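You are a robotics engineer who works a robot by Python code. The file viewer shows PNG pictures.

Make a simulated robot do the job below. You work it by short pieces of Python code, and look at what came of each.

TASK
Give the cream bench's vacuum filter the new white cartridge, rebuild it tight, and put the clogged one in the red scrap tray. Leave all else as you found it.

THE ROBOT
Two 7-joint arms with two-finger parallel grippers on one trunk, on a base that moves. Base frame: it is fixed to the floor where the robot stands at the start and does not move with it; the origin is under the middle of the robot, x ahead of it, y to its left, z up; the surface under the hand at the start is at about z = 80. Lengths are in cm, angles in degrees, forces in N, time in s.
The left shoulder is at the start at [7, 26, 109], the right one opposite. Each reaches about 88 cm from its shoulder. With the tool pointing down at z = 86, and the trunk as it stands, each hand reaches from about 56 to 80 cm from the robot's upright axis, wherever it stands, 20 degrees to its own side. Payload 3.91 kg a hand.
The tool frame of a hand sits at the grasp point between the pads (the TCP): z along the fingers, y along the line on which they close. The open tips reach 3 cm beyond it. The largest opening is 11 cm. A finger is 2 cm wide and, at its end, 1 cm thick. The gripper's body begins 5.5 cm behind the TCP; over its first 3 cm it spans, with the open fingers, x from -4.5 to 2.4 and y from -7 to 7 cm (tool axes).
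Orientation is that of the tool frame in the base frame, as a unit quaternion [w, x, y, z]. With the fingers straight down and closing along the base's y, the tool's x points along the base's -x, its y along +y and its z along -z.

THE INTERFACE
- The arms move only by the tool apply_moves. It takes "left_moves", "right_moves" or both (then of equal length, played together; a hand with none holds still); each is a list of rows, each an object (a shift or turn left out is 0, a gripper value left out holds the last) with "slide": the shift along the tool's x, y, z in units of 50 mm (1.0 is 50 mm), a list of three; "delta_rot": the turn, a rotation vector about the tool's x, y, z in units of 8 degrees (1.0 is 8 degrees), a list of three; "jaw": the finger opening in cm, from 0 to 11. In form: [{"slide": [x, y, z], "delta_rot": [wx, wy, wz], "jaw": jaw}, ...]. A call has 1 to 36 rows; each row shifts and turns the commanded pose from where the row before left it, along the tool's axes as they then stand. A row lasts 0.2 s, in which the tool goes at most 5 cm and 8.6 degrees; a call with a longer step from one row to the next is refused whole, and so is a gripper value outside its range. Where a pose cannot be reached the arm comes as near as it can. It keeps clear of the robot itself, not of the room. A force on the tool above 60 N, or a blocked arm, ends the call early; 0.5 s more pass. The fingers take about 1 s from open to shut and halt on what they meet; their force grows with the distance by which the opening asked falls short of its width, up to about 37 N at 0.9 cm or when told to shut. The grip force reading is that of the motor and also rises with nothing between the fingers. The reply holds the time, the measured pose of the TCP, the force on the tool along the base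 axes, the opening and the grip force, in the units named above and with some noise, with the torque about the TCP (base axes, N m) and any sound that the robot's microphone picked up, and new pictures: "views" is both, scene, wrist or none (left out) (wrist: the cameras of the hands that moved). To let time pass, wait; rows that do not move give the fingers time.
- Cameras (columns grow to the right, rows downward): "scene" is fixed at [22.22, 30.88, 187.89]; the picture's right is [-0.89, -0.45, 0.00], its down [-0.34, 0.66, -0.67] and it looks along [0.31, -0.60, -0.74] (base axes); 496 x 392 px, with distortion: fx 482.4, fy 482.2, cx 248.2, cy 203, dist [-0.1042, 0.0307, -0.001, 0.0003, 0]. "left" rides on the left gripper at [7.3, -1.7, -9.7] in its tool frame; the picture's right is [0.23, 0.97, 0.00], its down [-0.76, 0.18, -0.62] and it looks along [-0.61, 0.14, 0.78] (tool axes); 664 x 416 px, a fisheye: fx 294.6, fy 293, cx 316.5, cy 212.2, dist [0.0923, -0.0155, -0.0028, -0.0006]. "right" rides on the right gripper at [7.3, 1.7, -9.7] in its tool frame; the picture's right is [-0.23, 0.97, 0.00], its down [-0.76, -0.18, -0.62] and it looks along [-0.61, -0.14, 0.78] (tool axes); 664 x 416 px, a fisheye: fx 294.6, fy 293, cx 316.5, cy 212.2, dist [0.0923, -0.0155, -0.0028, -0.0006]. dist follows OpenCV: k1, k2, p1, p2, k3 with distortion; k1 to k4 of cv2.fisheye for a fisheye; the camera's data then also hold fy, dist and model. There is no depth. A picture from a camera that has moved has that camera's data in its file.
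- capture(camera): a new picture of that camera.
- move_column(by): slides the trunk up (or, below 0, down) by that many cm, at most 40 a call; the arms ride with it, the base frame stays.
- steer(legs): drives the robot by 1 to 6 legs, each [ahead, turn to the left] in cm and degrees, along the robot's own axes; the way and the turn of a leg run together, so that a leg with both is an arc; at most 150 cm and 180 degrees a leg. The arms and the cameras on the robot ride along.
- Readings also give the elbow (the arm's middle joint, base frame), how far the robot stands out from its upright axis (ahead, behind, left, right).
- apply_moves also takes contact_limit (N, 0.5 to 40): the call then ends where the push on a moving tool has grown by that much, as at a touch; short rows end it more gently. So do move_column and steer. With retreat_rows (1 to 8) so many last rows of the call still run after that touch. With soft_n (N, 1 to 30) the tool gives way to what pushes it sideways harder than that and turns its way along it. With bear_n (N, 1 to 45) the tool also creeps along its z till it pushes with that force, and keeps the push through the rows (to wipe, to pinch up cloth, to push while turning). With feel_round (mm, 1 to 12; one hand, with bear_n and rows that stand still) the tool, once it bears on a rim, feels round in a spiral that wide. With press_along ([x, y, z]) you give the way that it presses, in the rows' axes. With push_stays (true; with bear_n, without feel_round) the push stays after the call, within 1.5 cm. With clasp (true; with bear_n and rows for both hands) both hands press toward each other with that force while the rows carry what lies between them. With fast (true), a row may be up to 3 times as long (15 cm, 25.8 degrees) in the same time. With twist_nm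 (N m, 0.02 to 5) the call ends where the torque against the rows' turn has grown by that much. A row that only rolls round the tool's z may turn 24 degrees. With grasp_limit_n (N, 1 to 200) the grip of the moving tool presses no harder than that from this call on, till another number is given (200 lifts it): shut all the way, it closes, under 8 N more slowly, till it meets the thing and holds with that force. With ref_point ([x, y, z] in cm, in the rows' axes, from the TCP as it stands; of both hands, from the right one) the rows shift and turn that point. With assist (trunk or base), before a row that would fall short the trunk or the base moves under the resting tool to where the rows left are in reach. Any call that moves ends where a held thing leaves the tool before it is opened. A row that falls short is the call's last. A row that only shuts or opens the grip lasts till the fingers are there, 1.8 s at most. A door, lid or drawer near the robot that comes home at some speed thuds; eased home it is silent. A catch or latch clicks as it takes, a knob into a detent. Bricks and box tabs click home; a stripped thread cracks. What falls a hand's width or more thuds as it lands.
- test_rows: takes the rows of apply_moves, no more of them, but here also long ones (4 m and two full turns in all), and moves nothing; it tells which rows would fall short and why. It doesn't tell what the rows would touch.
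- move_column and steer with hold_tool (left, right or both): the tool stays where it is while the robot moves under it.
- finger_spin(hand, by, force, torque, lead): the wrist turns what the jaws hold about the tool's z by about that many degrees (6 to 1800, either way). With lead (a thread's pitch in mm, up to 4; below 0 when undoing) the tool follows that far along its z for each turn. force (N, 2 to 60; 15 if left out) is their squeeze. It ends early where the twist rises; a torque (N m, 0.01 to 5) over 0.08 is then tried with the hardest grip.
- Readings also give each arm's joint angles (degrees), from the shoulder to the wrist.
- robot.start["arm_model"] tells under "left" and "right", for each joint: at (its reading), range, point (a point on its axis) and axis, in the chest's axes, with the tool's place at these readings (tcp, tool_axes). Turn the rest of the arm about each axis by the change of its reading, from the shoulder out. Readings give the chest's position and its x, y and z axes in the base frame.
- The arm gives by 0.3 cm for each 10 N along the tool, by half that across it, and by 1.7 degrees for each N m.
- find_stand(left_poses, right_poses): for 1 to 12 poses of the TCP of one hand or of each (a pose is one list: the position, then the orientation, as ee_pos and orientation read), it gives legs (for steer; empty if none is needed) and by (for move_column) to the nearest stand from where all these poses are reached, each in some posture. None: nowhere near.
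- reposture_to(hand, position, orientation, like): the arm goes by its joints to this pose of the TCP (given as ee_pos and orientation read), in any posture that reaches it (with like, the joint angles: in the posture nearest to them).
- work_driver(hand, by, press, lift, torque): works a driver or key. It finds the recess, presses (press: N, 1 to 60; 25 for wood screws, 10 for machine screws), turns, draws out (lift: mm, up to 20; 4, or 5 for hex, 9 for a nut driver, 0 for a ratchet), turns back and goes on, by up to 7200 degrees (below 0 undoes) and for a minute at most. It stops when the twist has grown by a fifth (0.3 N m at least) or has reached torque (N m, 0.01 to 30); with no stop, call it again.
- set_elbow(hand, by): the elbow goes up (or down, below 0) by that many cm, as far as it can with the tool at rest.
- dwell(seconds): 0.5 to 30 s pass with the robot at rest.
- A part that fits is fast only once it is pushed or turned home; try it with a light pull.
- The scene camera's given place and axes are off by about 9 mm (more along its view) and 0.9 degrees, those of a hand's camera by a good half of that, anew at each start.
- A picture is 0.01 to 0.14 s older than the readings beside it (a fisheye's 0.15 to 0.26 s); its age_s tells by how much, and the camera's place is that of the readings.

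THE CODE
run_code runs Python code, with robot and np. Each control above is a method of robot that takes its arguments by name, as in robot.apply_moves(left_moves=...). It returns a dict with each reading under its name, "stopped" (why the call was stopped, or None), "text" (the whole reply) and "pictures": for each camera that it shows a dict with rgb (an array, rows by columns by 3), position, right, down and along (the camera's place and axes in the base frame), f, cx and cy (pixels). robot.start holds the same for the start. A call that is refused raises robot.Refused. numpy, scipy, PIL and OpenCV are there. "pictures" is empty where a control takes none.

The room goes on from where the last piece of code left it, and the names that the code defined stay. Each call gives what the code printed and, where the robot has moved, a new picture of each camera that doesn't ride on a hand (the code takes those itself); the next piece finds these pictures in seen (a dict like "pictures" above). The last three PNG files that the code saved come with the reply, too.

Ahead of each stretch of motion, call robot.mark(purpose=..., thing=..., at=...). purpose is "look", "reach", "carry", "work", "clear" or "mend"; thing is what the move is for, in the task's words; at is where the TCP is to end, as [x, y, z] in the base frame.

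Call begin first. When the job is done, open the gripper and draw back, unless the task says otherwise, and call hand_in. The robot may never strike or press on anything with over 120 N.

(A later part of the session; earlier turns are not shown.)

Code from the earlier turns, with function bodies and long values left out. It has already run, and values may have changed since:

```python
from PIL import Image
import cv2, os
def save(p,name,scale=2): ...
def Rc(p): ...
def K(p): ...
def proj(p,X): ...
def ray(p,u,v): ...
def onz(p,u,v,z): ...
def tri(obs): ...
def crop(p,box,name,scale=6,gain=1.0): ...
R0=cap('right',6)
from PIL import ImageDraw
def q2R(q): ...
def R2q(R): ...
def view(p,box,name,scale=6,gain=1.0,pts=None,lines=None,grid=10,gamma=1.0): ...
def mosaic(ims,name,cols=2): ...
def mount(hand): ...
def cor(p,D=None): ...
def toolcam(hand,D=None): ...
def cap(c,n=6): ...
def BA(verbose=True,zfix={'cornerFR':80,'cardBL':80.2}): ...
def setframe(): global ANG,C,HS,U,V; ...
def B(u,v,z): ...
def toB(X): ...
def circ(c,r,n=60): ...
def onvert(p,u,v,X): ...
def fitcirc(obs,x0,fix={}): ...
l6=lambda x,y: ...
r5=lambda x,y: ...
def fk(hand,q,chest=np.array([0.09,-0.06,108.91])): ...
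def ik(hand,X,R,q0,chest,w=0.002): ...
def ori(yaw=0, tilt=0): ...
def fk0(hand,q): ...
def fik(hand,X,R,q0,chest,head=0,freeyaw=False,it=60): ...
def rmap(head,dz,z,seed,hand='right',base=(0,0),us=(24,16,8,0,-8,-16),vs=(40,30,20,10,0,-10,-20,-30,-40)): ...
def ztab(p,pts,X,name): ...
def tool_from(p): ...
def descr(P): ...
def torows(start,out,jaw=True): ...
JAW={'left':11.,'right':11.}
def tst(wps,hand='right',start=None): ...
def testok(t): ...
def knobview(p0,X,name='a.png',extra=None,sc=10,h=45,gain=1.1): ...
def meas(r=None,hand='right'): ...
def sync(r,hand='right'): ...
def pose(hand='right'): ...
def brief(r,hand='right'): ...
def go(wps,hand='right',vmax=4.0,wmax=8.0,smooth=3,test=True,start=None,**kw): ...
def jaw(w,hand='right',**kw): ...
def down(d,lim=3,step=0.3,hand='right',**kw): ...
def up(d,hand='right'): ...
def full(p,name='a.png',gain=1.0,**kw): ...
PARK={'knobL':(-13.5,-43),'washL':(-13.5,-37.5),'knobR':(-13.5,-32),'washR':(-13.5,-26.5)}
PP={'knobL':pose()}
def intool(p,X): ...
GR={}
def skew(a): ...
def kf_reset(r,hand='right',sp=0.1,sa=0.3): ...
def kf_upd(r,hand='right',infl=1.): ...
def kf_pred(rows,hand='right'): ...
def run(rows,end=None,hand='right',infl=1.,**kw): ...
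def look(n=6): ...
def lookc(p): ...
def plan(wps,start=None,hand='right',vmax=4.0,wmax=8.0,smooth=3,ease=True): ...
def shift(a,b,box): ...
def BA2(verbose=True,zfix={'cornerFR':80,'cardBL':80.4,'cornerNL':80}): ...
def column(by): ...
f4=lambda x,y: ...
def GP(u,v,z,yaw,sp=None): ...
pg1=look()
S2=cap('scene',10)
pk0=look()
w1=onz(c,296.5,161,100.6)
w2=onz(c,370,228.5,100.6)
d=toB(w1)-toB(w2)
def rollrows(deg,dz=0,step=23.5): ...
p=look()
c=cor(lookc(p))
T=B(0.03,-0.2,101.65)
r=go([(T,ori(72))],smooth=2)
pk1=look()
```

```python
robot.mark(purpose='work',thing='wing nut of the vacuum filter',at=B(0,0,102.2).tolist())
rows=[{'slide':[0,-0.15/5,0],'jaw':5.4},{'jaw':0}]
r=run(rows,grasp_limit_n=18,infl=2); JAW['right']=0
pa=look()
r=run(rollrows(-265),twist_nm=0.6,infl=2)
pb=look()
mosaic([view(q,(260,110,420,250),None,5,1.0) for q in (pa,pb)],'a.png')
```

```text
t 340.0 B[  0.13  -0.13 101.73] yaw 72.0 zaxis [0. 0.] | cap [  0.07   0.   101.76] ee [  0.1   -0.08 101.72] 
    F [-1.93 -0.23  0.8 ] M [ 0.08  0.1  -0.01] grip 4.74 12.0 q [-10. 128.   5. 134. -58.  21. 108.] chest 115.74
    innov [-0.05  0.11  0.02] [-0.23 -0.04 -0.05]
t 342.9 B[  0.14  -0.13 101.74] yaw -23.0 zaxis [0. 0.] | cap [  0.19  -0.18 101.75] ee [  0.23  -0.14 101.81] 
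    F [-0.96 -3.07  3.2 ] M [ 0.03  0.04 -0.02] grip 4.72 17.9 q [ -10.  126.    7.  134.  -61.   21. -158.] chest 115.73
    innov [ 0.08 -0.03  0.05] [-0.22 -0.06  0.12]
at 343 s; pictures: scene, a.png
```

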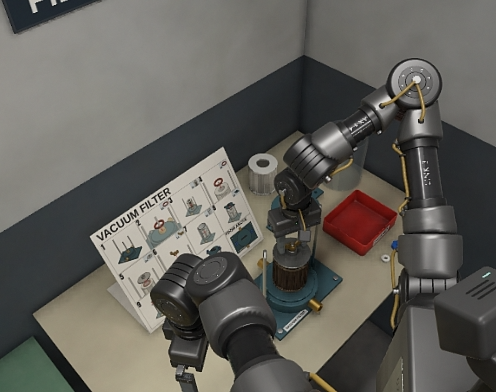

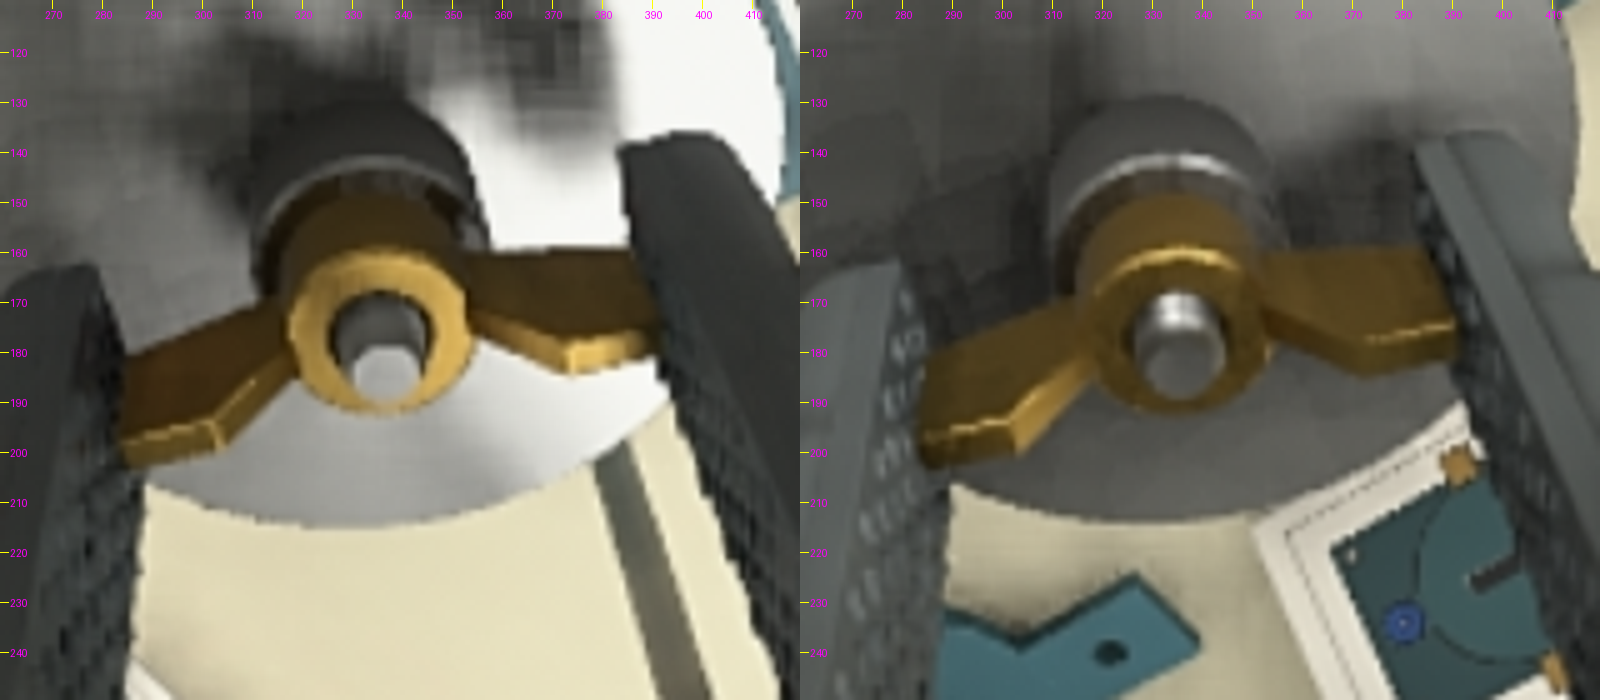

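```python
def stroke(sign,opening,lead=0.0625,deg=180,twist=0.6,force=18):
    # sign -1 undoes, +1 tightens
    rows=[{'jaw':opening},{'slide':[0,0,sign*lead/5]}]+rollrows(-sign*180)+[{'jaw':0}]
    r=run(rows,grasp_limit_n=force,infl=3)
    if r['stopped']: return r
    return run(rollrows(sign*deg),twist_nm=twist,infl=3)
import io,contextlib
ims=[]
for k in range(4):
    with contextlib.redirect_stdout(io.StringIO()) as f: r=stroke(-1,5.7,0.07)
    print(k,r['clock'],descr(pose()),r['right_wrist_force'],r['right_grip_width'],r['right_gripper_force'],r['stopped'])
    ims.append(view(look(),(270,115,410,225),None,6,1.3))
    if r['stopped'] or abs(r['right_grip_width']-4.73)>.15: break
mosaic(ims,'a.png')
```

```text
0 349.3 B[  0.13  -0.13 101.8 ] yaw -23.0 zaxis [0. 0.] [-4.4, 1.0, -0.7] 4.72 16.1 None
1 355.2 B[  0.11  -0.14 101.87] yaw -23.0 zaxis [ 0. -0.] [-3.9, 0.5, 1.3] 4.72 16.3 None
2 361.9 B[  0.1   -0.13 101.94] yaw -23.0 zaxis [0. 0.] [-3.4, 2.2, 0.1] 4.71 16.1 None
3 367.9 B[  0.09  -0.13 102.01] yaw -23.0 zaxis [ 0. -0.] [-4.3, 1.2, 2.2] 4.73 15.9 None
at 368 s; pictures: scene, a.png
```

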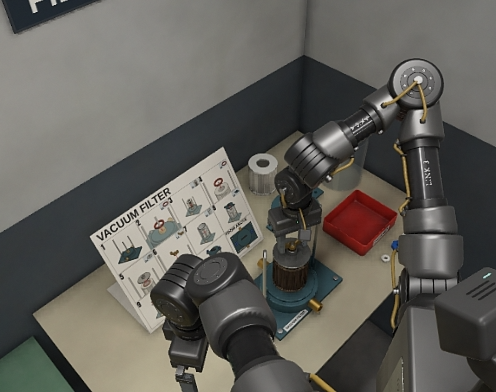

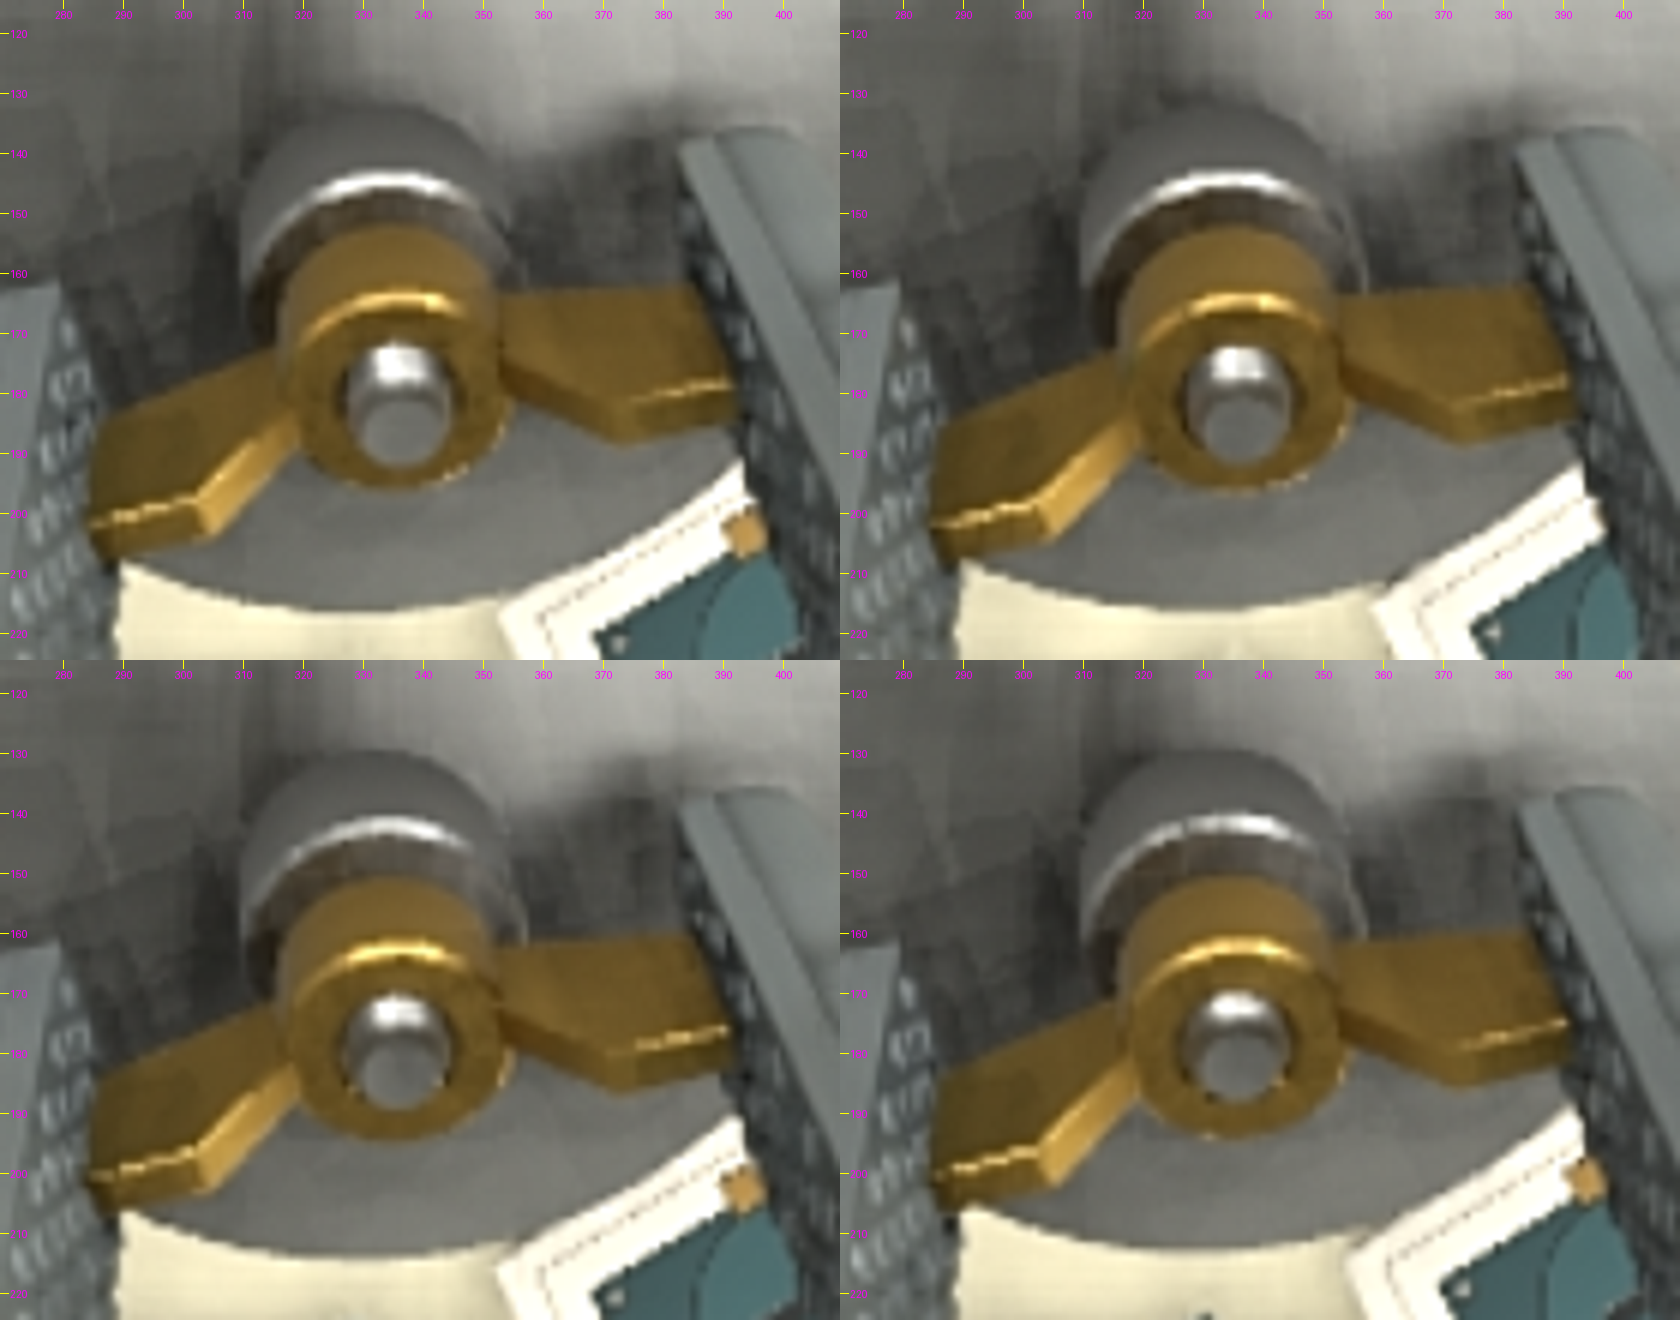

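```python
ims=[]
for k,deg in enumerate((180,180,90)):
    with contextlib.redirect_stdout(io.StringIO()) as f: r=stroke(-1,5.7,0.06,deg)
    print(k,r['clock'],descr(pose()),r['right_wrist_force'],r['right_grip_width'],r['right_gripper_force'],r['stopped'])
    ims.append(view(look(),(270,115,410,225),None,6,1.3))
    if r['stopped'] or abs(r['right_grip_width']-4.73)>.15: break
else:
    robot.mark(purpose='carry',thing='wing nut of the vacuum filter',at=up(3).tolist())
    X,R=pose(); r=go([(up(3.0),R,None,0.5)],contact_limit=7)
    pw=look(); ims.append(view(pw,(270,115,410,225),None,6,1.3))
mosaic(ims,'a.png')
```

```text
0 374.1 B[  0.08  -0.12 102.07] yaw -23.0 zaxis [ 0. -0.] [-3.9, 1.9, 0.4] 4.73 17.1 None
1 380.0 B[  0.07  -0.12 102.14] yaw -23.1 zaxis [ 0. -0.] [-2.1, -0.5, 3.0] 4.73 16.7 None
2 385.3 B[  0.07  -0.12 102.21] yaw -113.1 zaxis [ 0. -0.] [-0.2, 0.6, 0.0] 4.73 15.9 None
t 387.3 B[  0.08  -0.09 105.22] yaw -113.0 zaxis [ 0. -0.] | cap [  0.06  -0.02 105.27] ee [  0.13  -0.1  105.22] 
    F [ 0.16 -0.16  0.2 ] M [-0.02 -0.02  0.02] grip 4.73 16.1 q [ -5. 128.   8. 133. -62.  27. -69.] chest 115.79
    innov [0.02 0.05 0.04] [ 0.06 -0.06  0.02]
at 387 s; pictures: scene, a.png
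```

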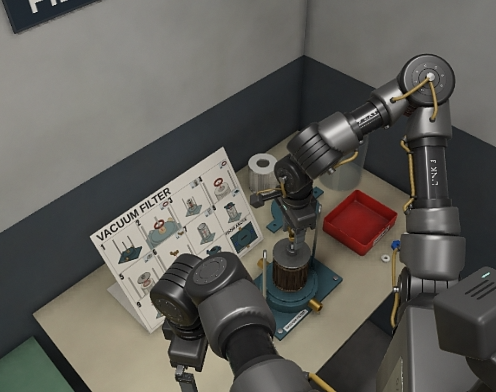

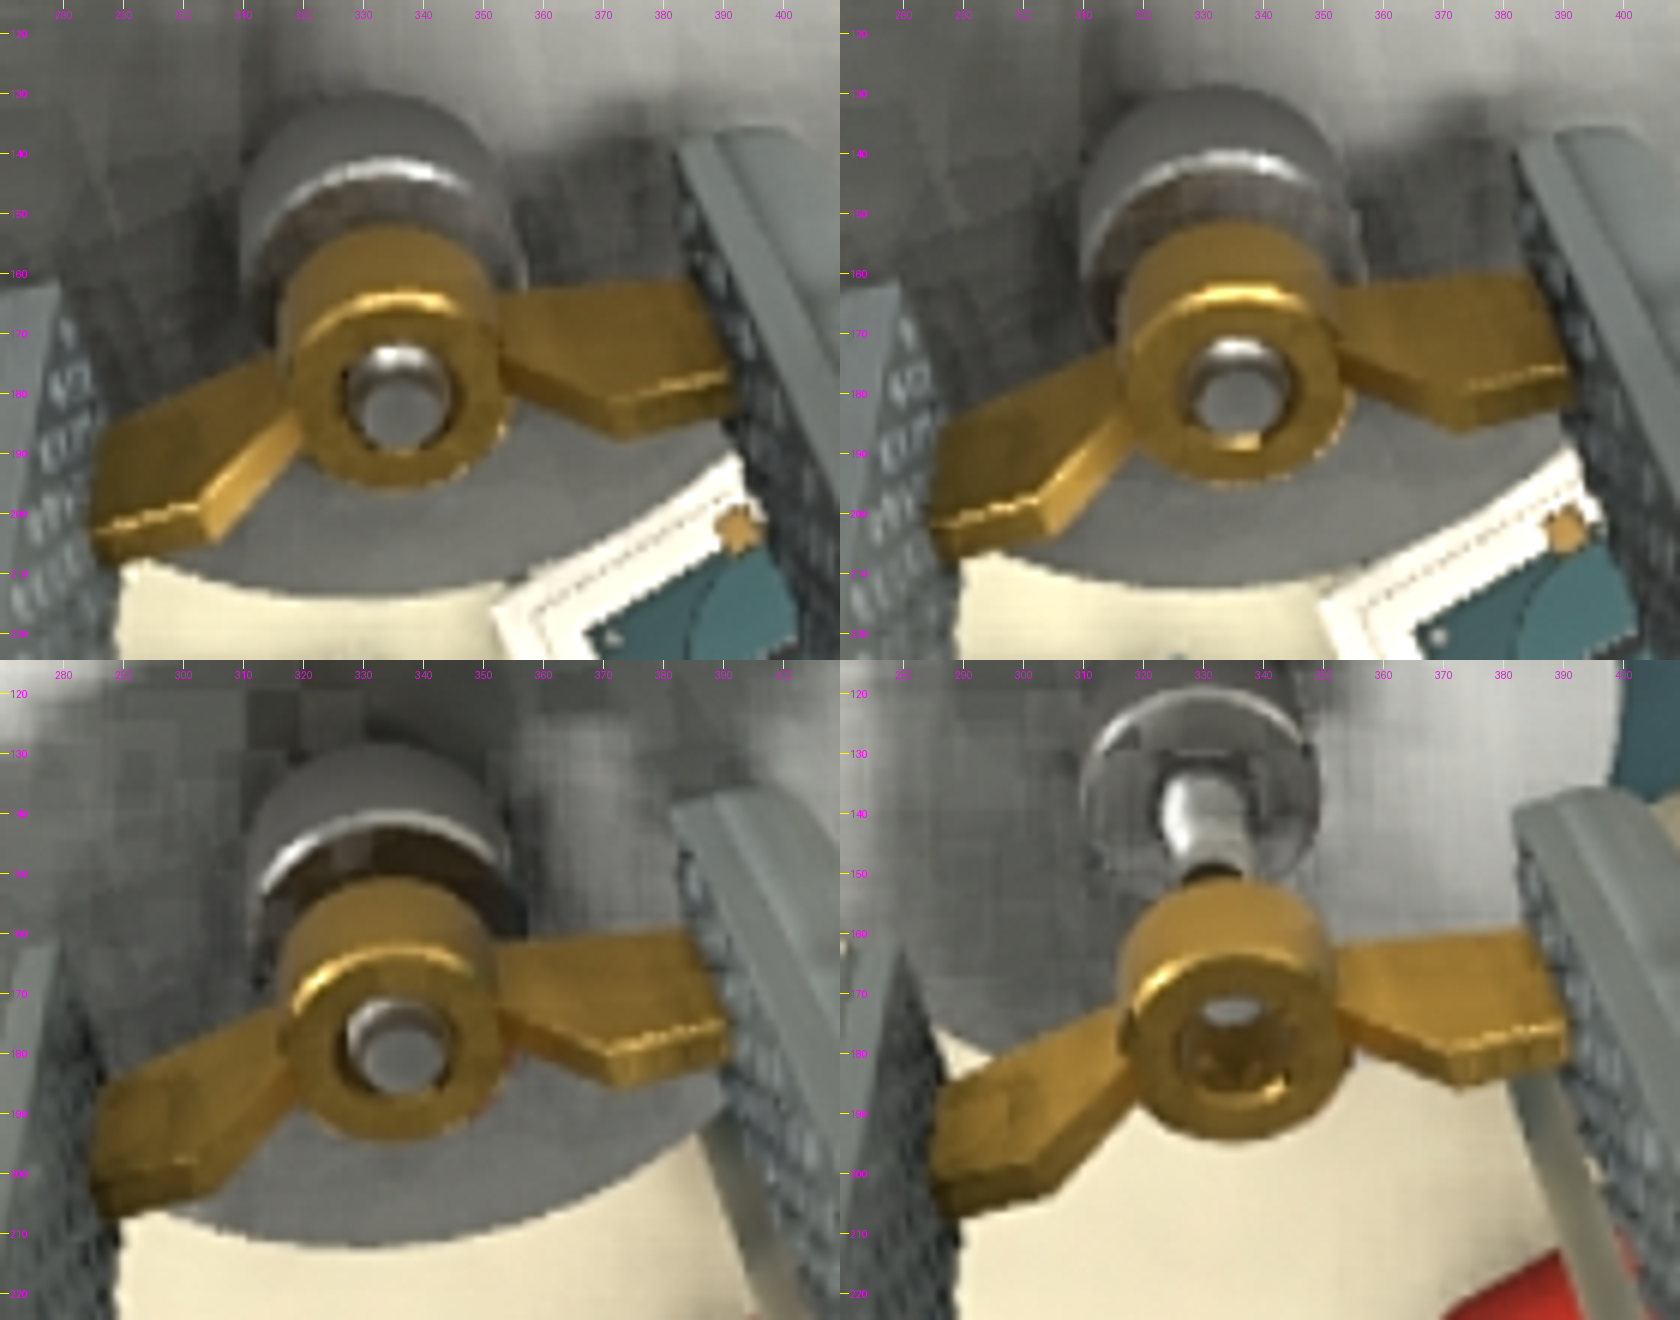

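```python
PARK['wing']=(11.9,-15.0)
robot.mark(purpose='carry',thing='wing nut of the vacuum filter',at=B(*PARK['wing'],83.4).tolist())
r=go([(B(3,-.6,106.2),ori(235)),(B(10.5,-7,104),ori(200)),(B(11.9,-15,94),ori(180)),(B(11.9,-15,87),ori(180)),(B(11.9,-15,84.3),ori(180),None,1.5)],vmax=3.5)
r=down(1.6,2.5,0.18)
PP['wing']=pose(); pw=look()
robot.mark(purpose='clear',thing='wing nut of the vacuum filter',at=up(5).tolist())
r=jaw(5.9); pw2=look()
mosaic([view(q,(240,90,440,250),None,4,1.4) for q in (pw,pw2)],'b.png')
```

```text
t 390.9 B[ 11.98 -14.99  84.39] yaw -179.9 zaxis [ 0. -0.] | cap [ 11.98 -14.93  84.44] ee [ 12.06 -14.96  84.53] 
    F [ 0.26 -0.76  3.  ] M [-0.13 -0.05  0.01] grip 4.73 15.9 q [-29. 106.  -3.  97. -55.  10. -42.] chest 115.69
    innov [0.12 0.05 0.19] [-0.15 -0.18  0.05]
t 391.9 B[ 11.99 -14.97  84.51] yaw -180.0 zaxis [ 0. -0.] | cap [ 11.93 -14.94  84.5 ] ee [ 12.09 -14.94  84.53] 
    F [0.31 0.32 0.1 ] M [-0.01  0.03 -0.04] grip 4.73 15.5 q [-29. 106.  -4.  97. -55.  10. -42.] chest 115.79
   >> stopped in row 2 (right hand): the force on the tool changed by as much as was asked; the commanded pose now lies on the row's line, as far along as the tool got ["stopped in row 2 (right hand): the force on the tool changed by as much as was asked; the commanded pose now lies on the row's line, as far along as the tool got"]
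    innov [0.03 0.04 0.48] [-0.2  -0.14 -0.06]
t 392.6 B[ 11.96 -14.96  84.49] yaw -180.0 zaxis [ 0. -0.] | cap [ 11.86 -14.92  84.51] ee [ 11.95 -14.94  84.44] 
    F [-0.36  0.05  1.26] M [-0.01 -0.03 -0.02] grip 5.91 0.1 q [-29. 106.  -4.  97. -56.  10. -41.] chest 115.8
    innov [-0.09  0.04 -0.04] [-0.17  0.04 -0.14]
at 393 s; pictures: scene, b.png
```

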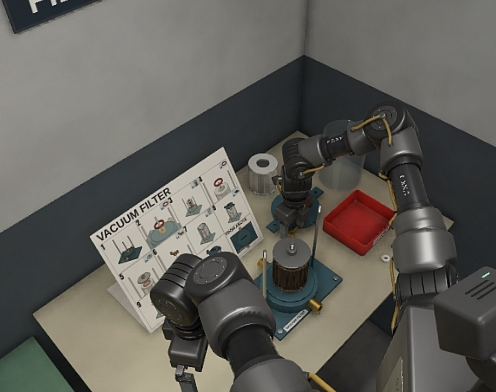

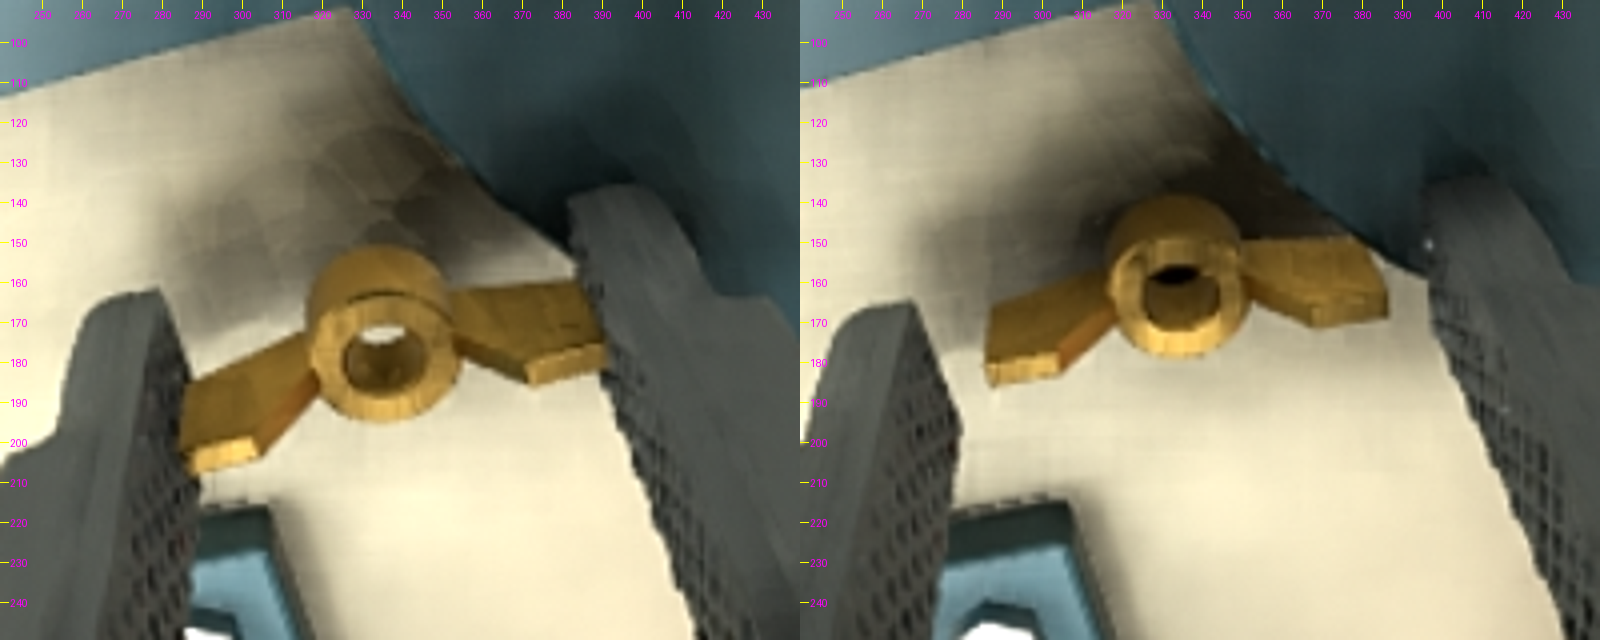

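```python
PWING=pw2
robot.mark(purpose='reach',thing='cap of the cartridge',at=B(0,0,100.1).tolist())
X,R=pose()
r=go([(up(5),R,None,2.2),(B(12,-13,99),ori(180),5),(B(9,-4,106),ori(180),4),(B(1,0,106.5),ori(180),3.8),(B(0,0,105.3),ori(180),None,2),(B(0,0,103.7),ori(180),None,1.2)])
p=look(); PC0=p; knobview(lookc(p),C,'a.png',extra=[(98.2,1.2),(100.15,.3),(96.8,1.2),(96.8,4.55)],h=80,sc=5,gain=.9)
S3=cap('scene',10); mosaic([view(q,(260,175,335,245),None,10,1.4) for q in (S2,S3)],'b.png')
```

```text
t 395.9 B[  0.01   0.   103.66] yaw 180.0 zaxis [0. 0.] | cap [ -0.     0.04 103.62] ee [  0.07  -0.03 103.58] 
    F [ 0.09  0.98 -0.5 ] M [-0.   -0.02  0.03] grip 3.85 0.0 q [ -8. 124.  11. 133. -66.  25.  -1.] chest 115.8
    innov [ 0.03  0.   -0.1 ] [ 0.2  -0.11 -0.2 ]
at 396 s; pictures: scene, a.png, b.png
```

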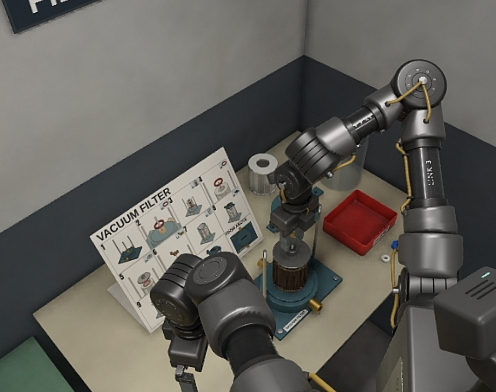

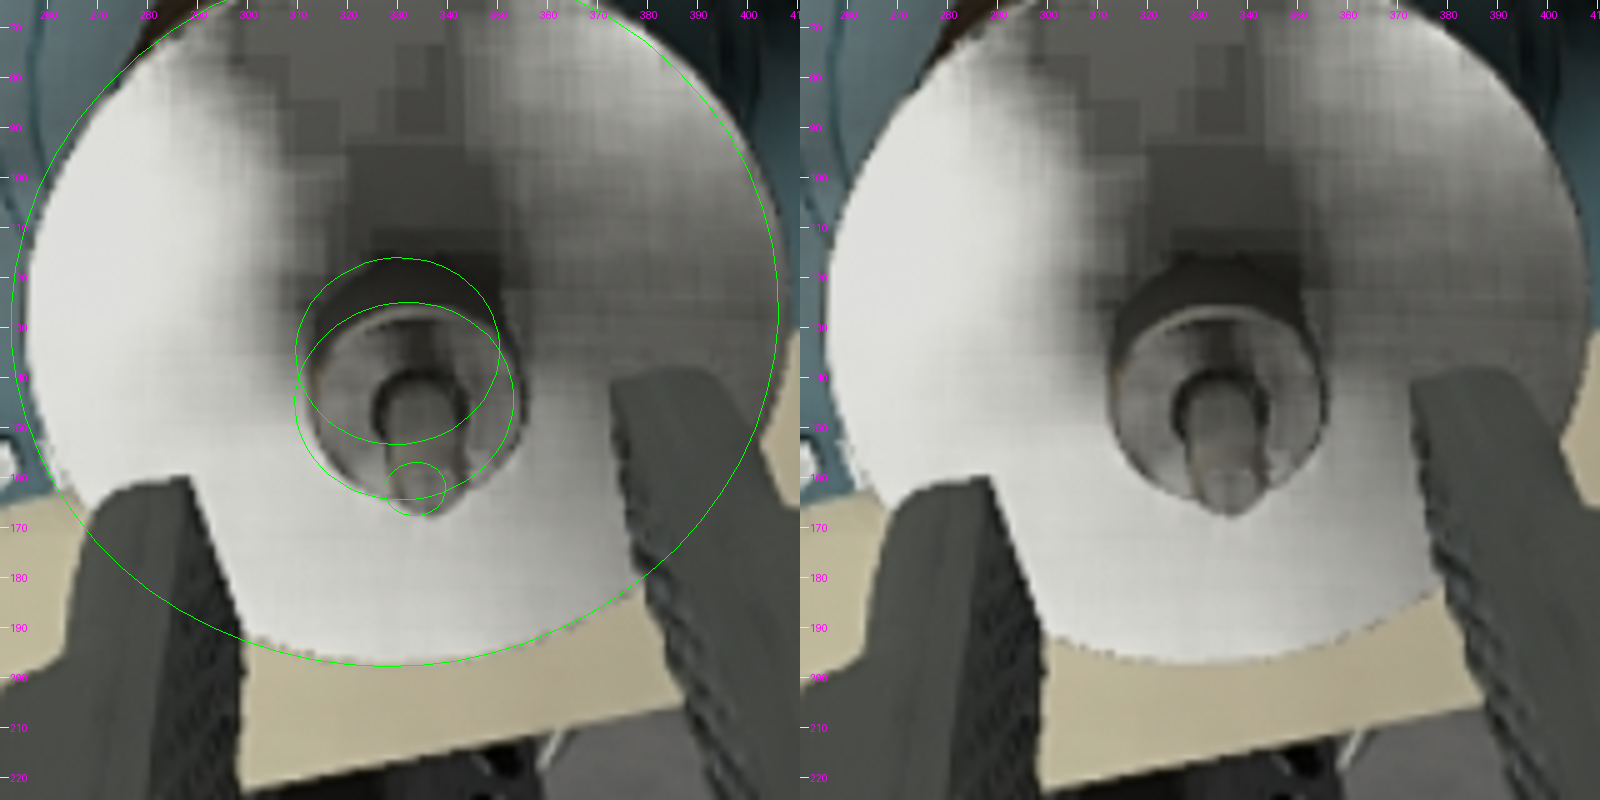

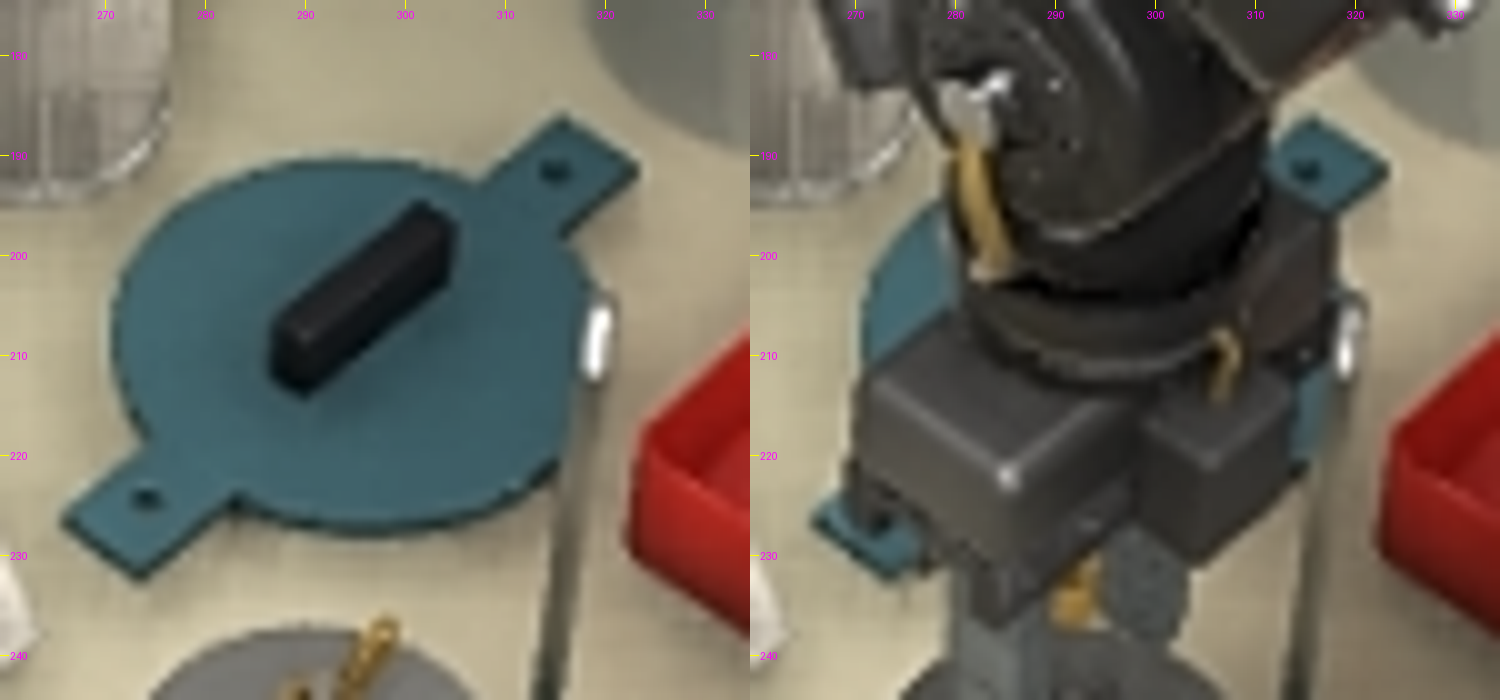

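```python
c=cor(lookc(PC0)); a=onz(c,334.3,146.5,98.25); b=onz(c,336.7,163,100.15); print(toB(a),toB(b))
T=(a+b)/2; T[2]=100.1
r=go([(T+[0,0,1.5],ori(180),3.7),(T,ori(180),3.7,1.0)],vmax=2)
pa=look()
r=jaw(0,grasp_limit_n=25,infl=2); GR['cap']=(pose(),look())
PARK['cap']=(-3.5,-45.7)
robot.mark(purpose='carry',thing='cap of the cartridge',at=B(*PARK['cap'],84).tolist())
X,R=pose()
r=go([(up(6.5),R,None,1.0)],contact_limit=12)
pb=look(); CAPUP=(pose(),pb)
mosaic([view(q,(230,40,440,250),None,4,1.0) for q in (pa,GR['cap'][1],pb)],'a.png')
S3=cap('scene',10); view(S3,(255,200,335,310),'b.png',9,1.5)
```

```text
[-0.08 -0.14 98.25] [ -0.07  -0.14 100.15]
t 397.1 B[ -0.04  -0.13 100.11] yaw 180.0 zaxis [-0.  0.] | cap [  0.01  -0.06 100.07] ee [  0.04  -0.14 100.15] 
    F [-0.38  0.19 -0.2 ] M [-0.01 -0.    0.  ] grip 3.77 0.0 q [-13. 122.  10. 135. -64.  19.   0.] chest 115.8
    innov [0.1  0.04 0.01] [ 0.23  0.1  -0.25]
t 398.4 B[ -0.03  -0.13 100.1 ] yaw 179.9 zaxis [-0.  0.] | cap [  0.1   -0.05 100.03] ee [  0.02  -0.1  100.12] 
    F [-0.28  0.22  0.29] M [0.05 0.05 0.01] grip 2.32 22.0 q [-13. 122.  10. 135. -64.  18.   0.] chest 115.8
    innov [ 0.1   0.05 -0.03] [ 0.08  0.   -0.18]
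t 401.6 B[ -0.01  -0.16 106.6 ] yaw 179.9 zaxis [-0.  0.] | cap [ -0.01  -0.18 106.58] ee [  0.15  -0.31 106.62] 
    F [-0.89  1.7  -1.4 ] M [-0.02  0.03  0.  ] grip 2.32 21.8 q [ -4. 127.  11. 132. -67.  30.  -2.] chest 115.8
    innov [ 0.11 -0.12 -0.01] [-0.07 -0.09 -0.13]
at 402 s; pictures: scene, a.png, b.png
```

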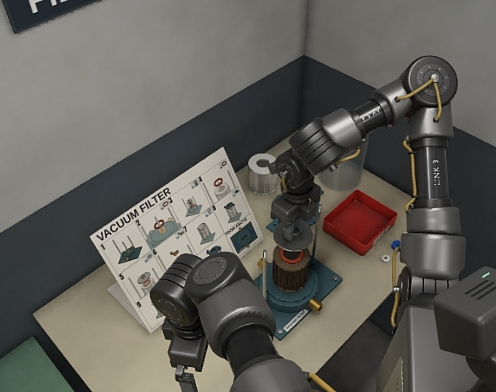

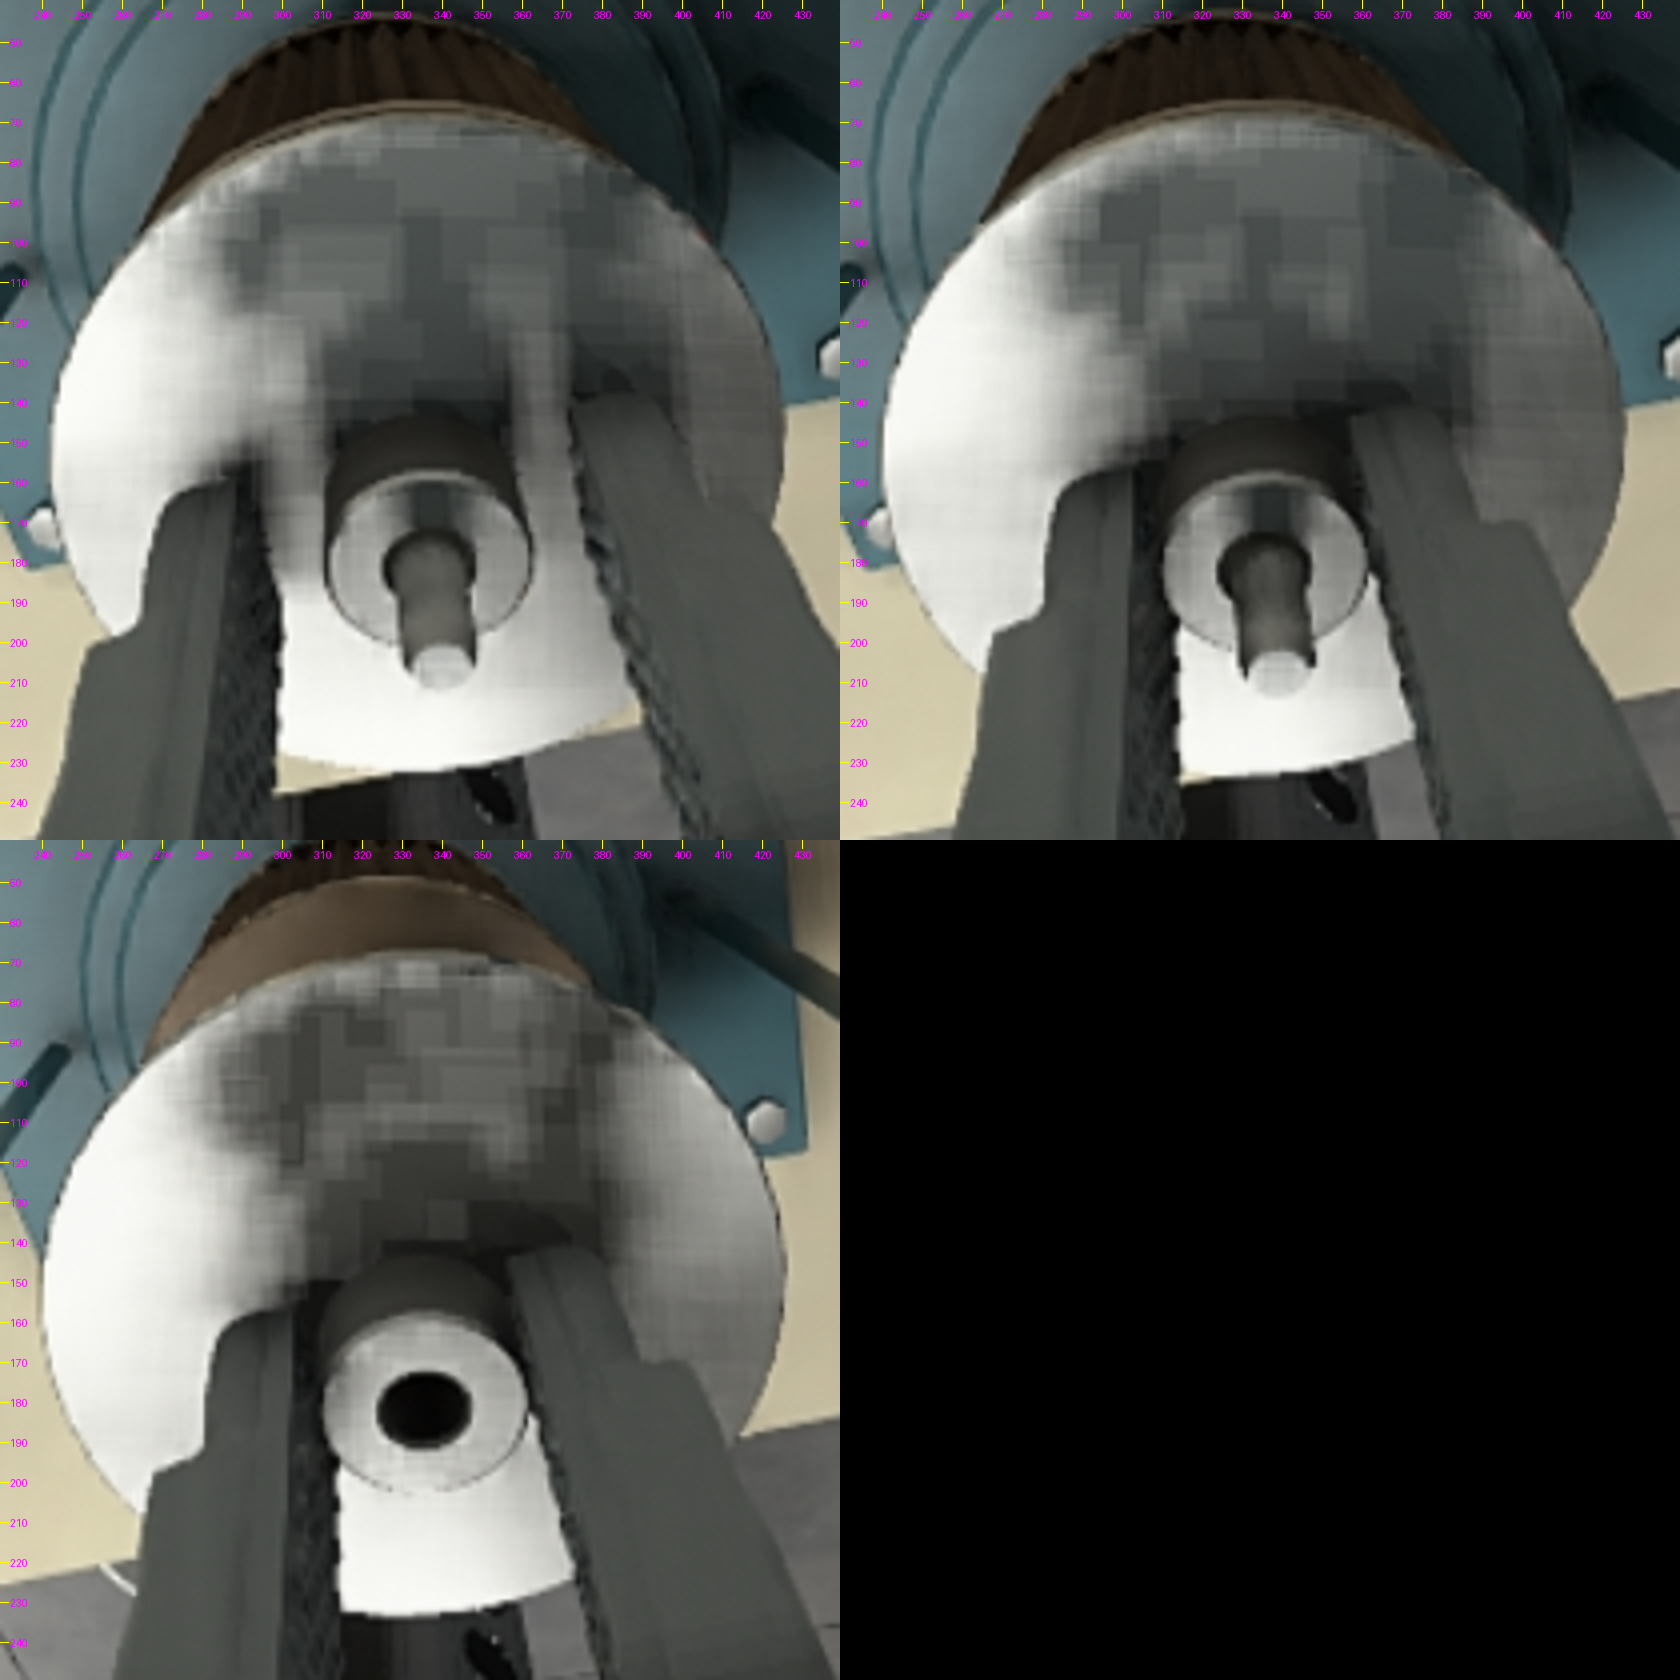

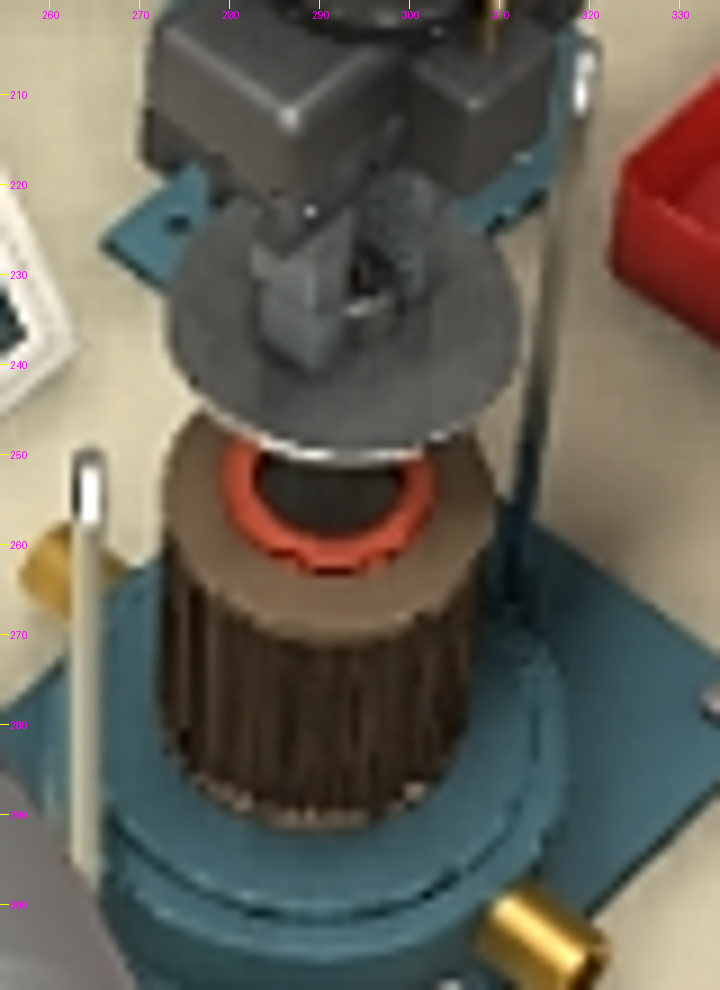

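```python
def topmap(p,z,ur,vr,sc=10):
    us=np.arange(ur[1],ur[0],-1/sc);vs=np.arange(vr[1],vr[0],-1/sc)
    uu,vv=np.meshgrid(us,vs,indexing='ij'); X=C+uu[...,None]*U+vv[...,None]*V+np.array([0,0,z])
    uv=proj(cor(p),X).astype(np.float32)
    im=Image.fromarray(np.clip(cv2.remap(p['rgb'].astype(np.float32),uv[...,0],uv[...,1],cv2.INTER_CUBIC)*1.2,0,255).astype(np.uint8)); d=ImageDraw.Draw(im)
    for u in range(int(np.ceil(ur[0]/5))*5,int(ur[1])+1,5):
        y=(ur[1]-u)*sc; d.line([(0,y),(im.width,y)],fill=(0,255,255)); d.text((2,y),str(u),fill=(255,0,255))
    for v in range(int(np.ceil(vr[0]/5))*5,int(vr[1])+1,5):
        x=(vr[1]-v)*sc; d.line([(x,0),(x,im.height)],fill=(0,255,255)); d.text((x+2,2),str(v),fill=(255,0,255))
    return im
mosaic([topmap(R0,85,(-20,15),(-58,-15),18),topmap(pg1,85,(-20,15),(-58,-15),18),topmap(S3,80,(-20,28),(-58,-15),15),topmap(R0,80,(-20,15),(-58,-15),18)],'a.png')
```

```text
at 402 s; pictures: a.png
```

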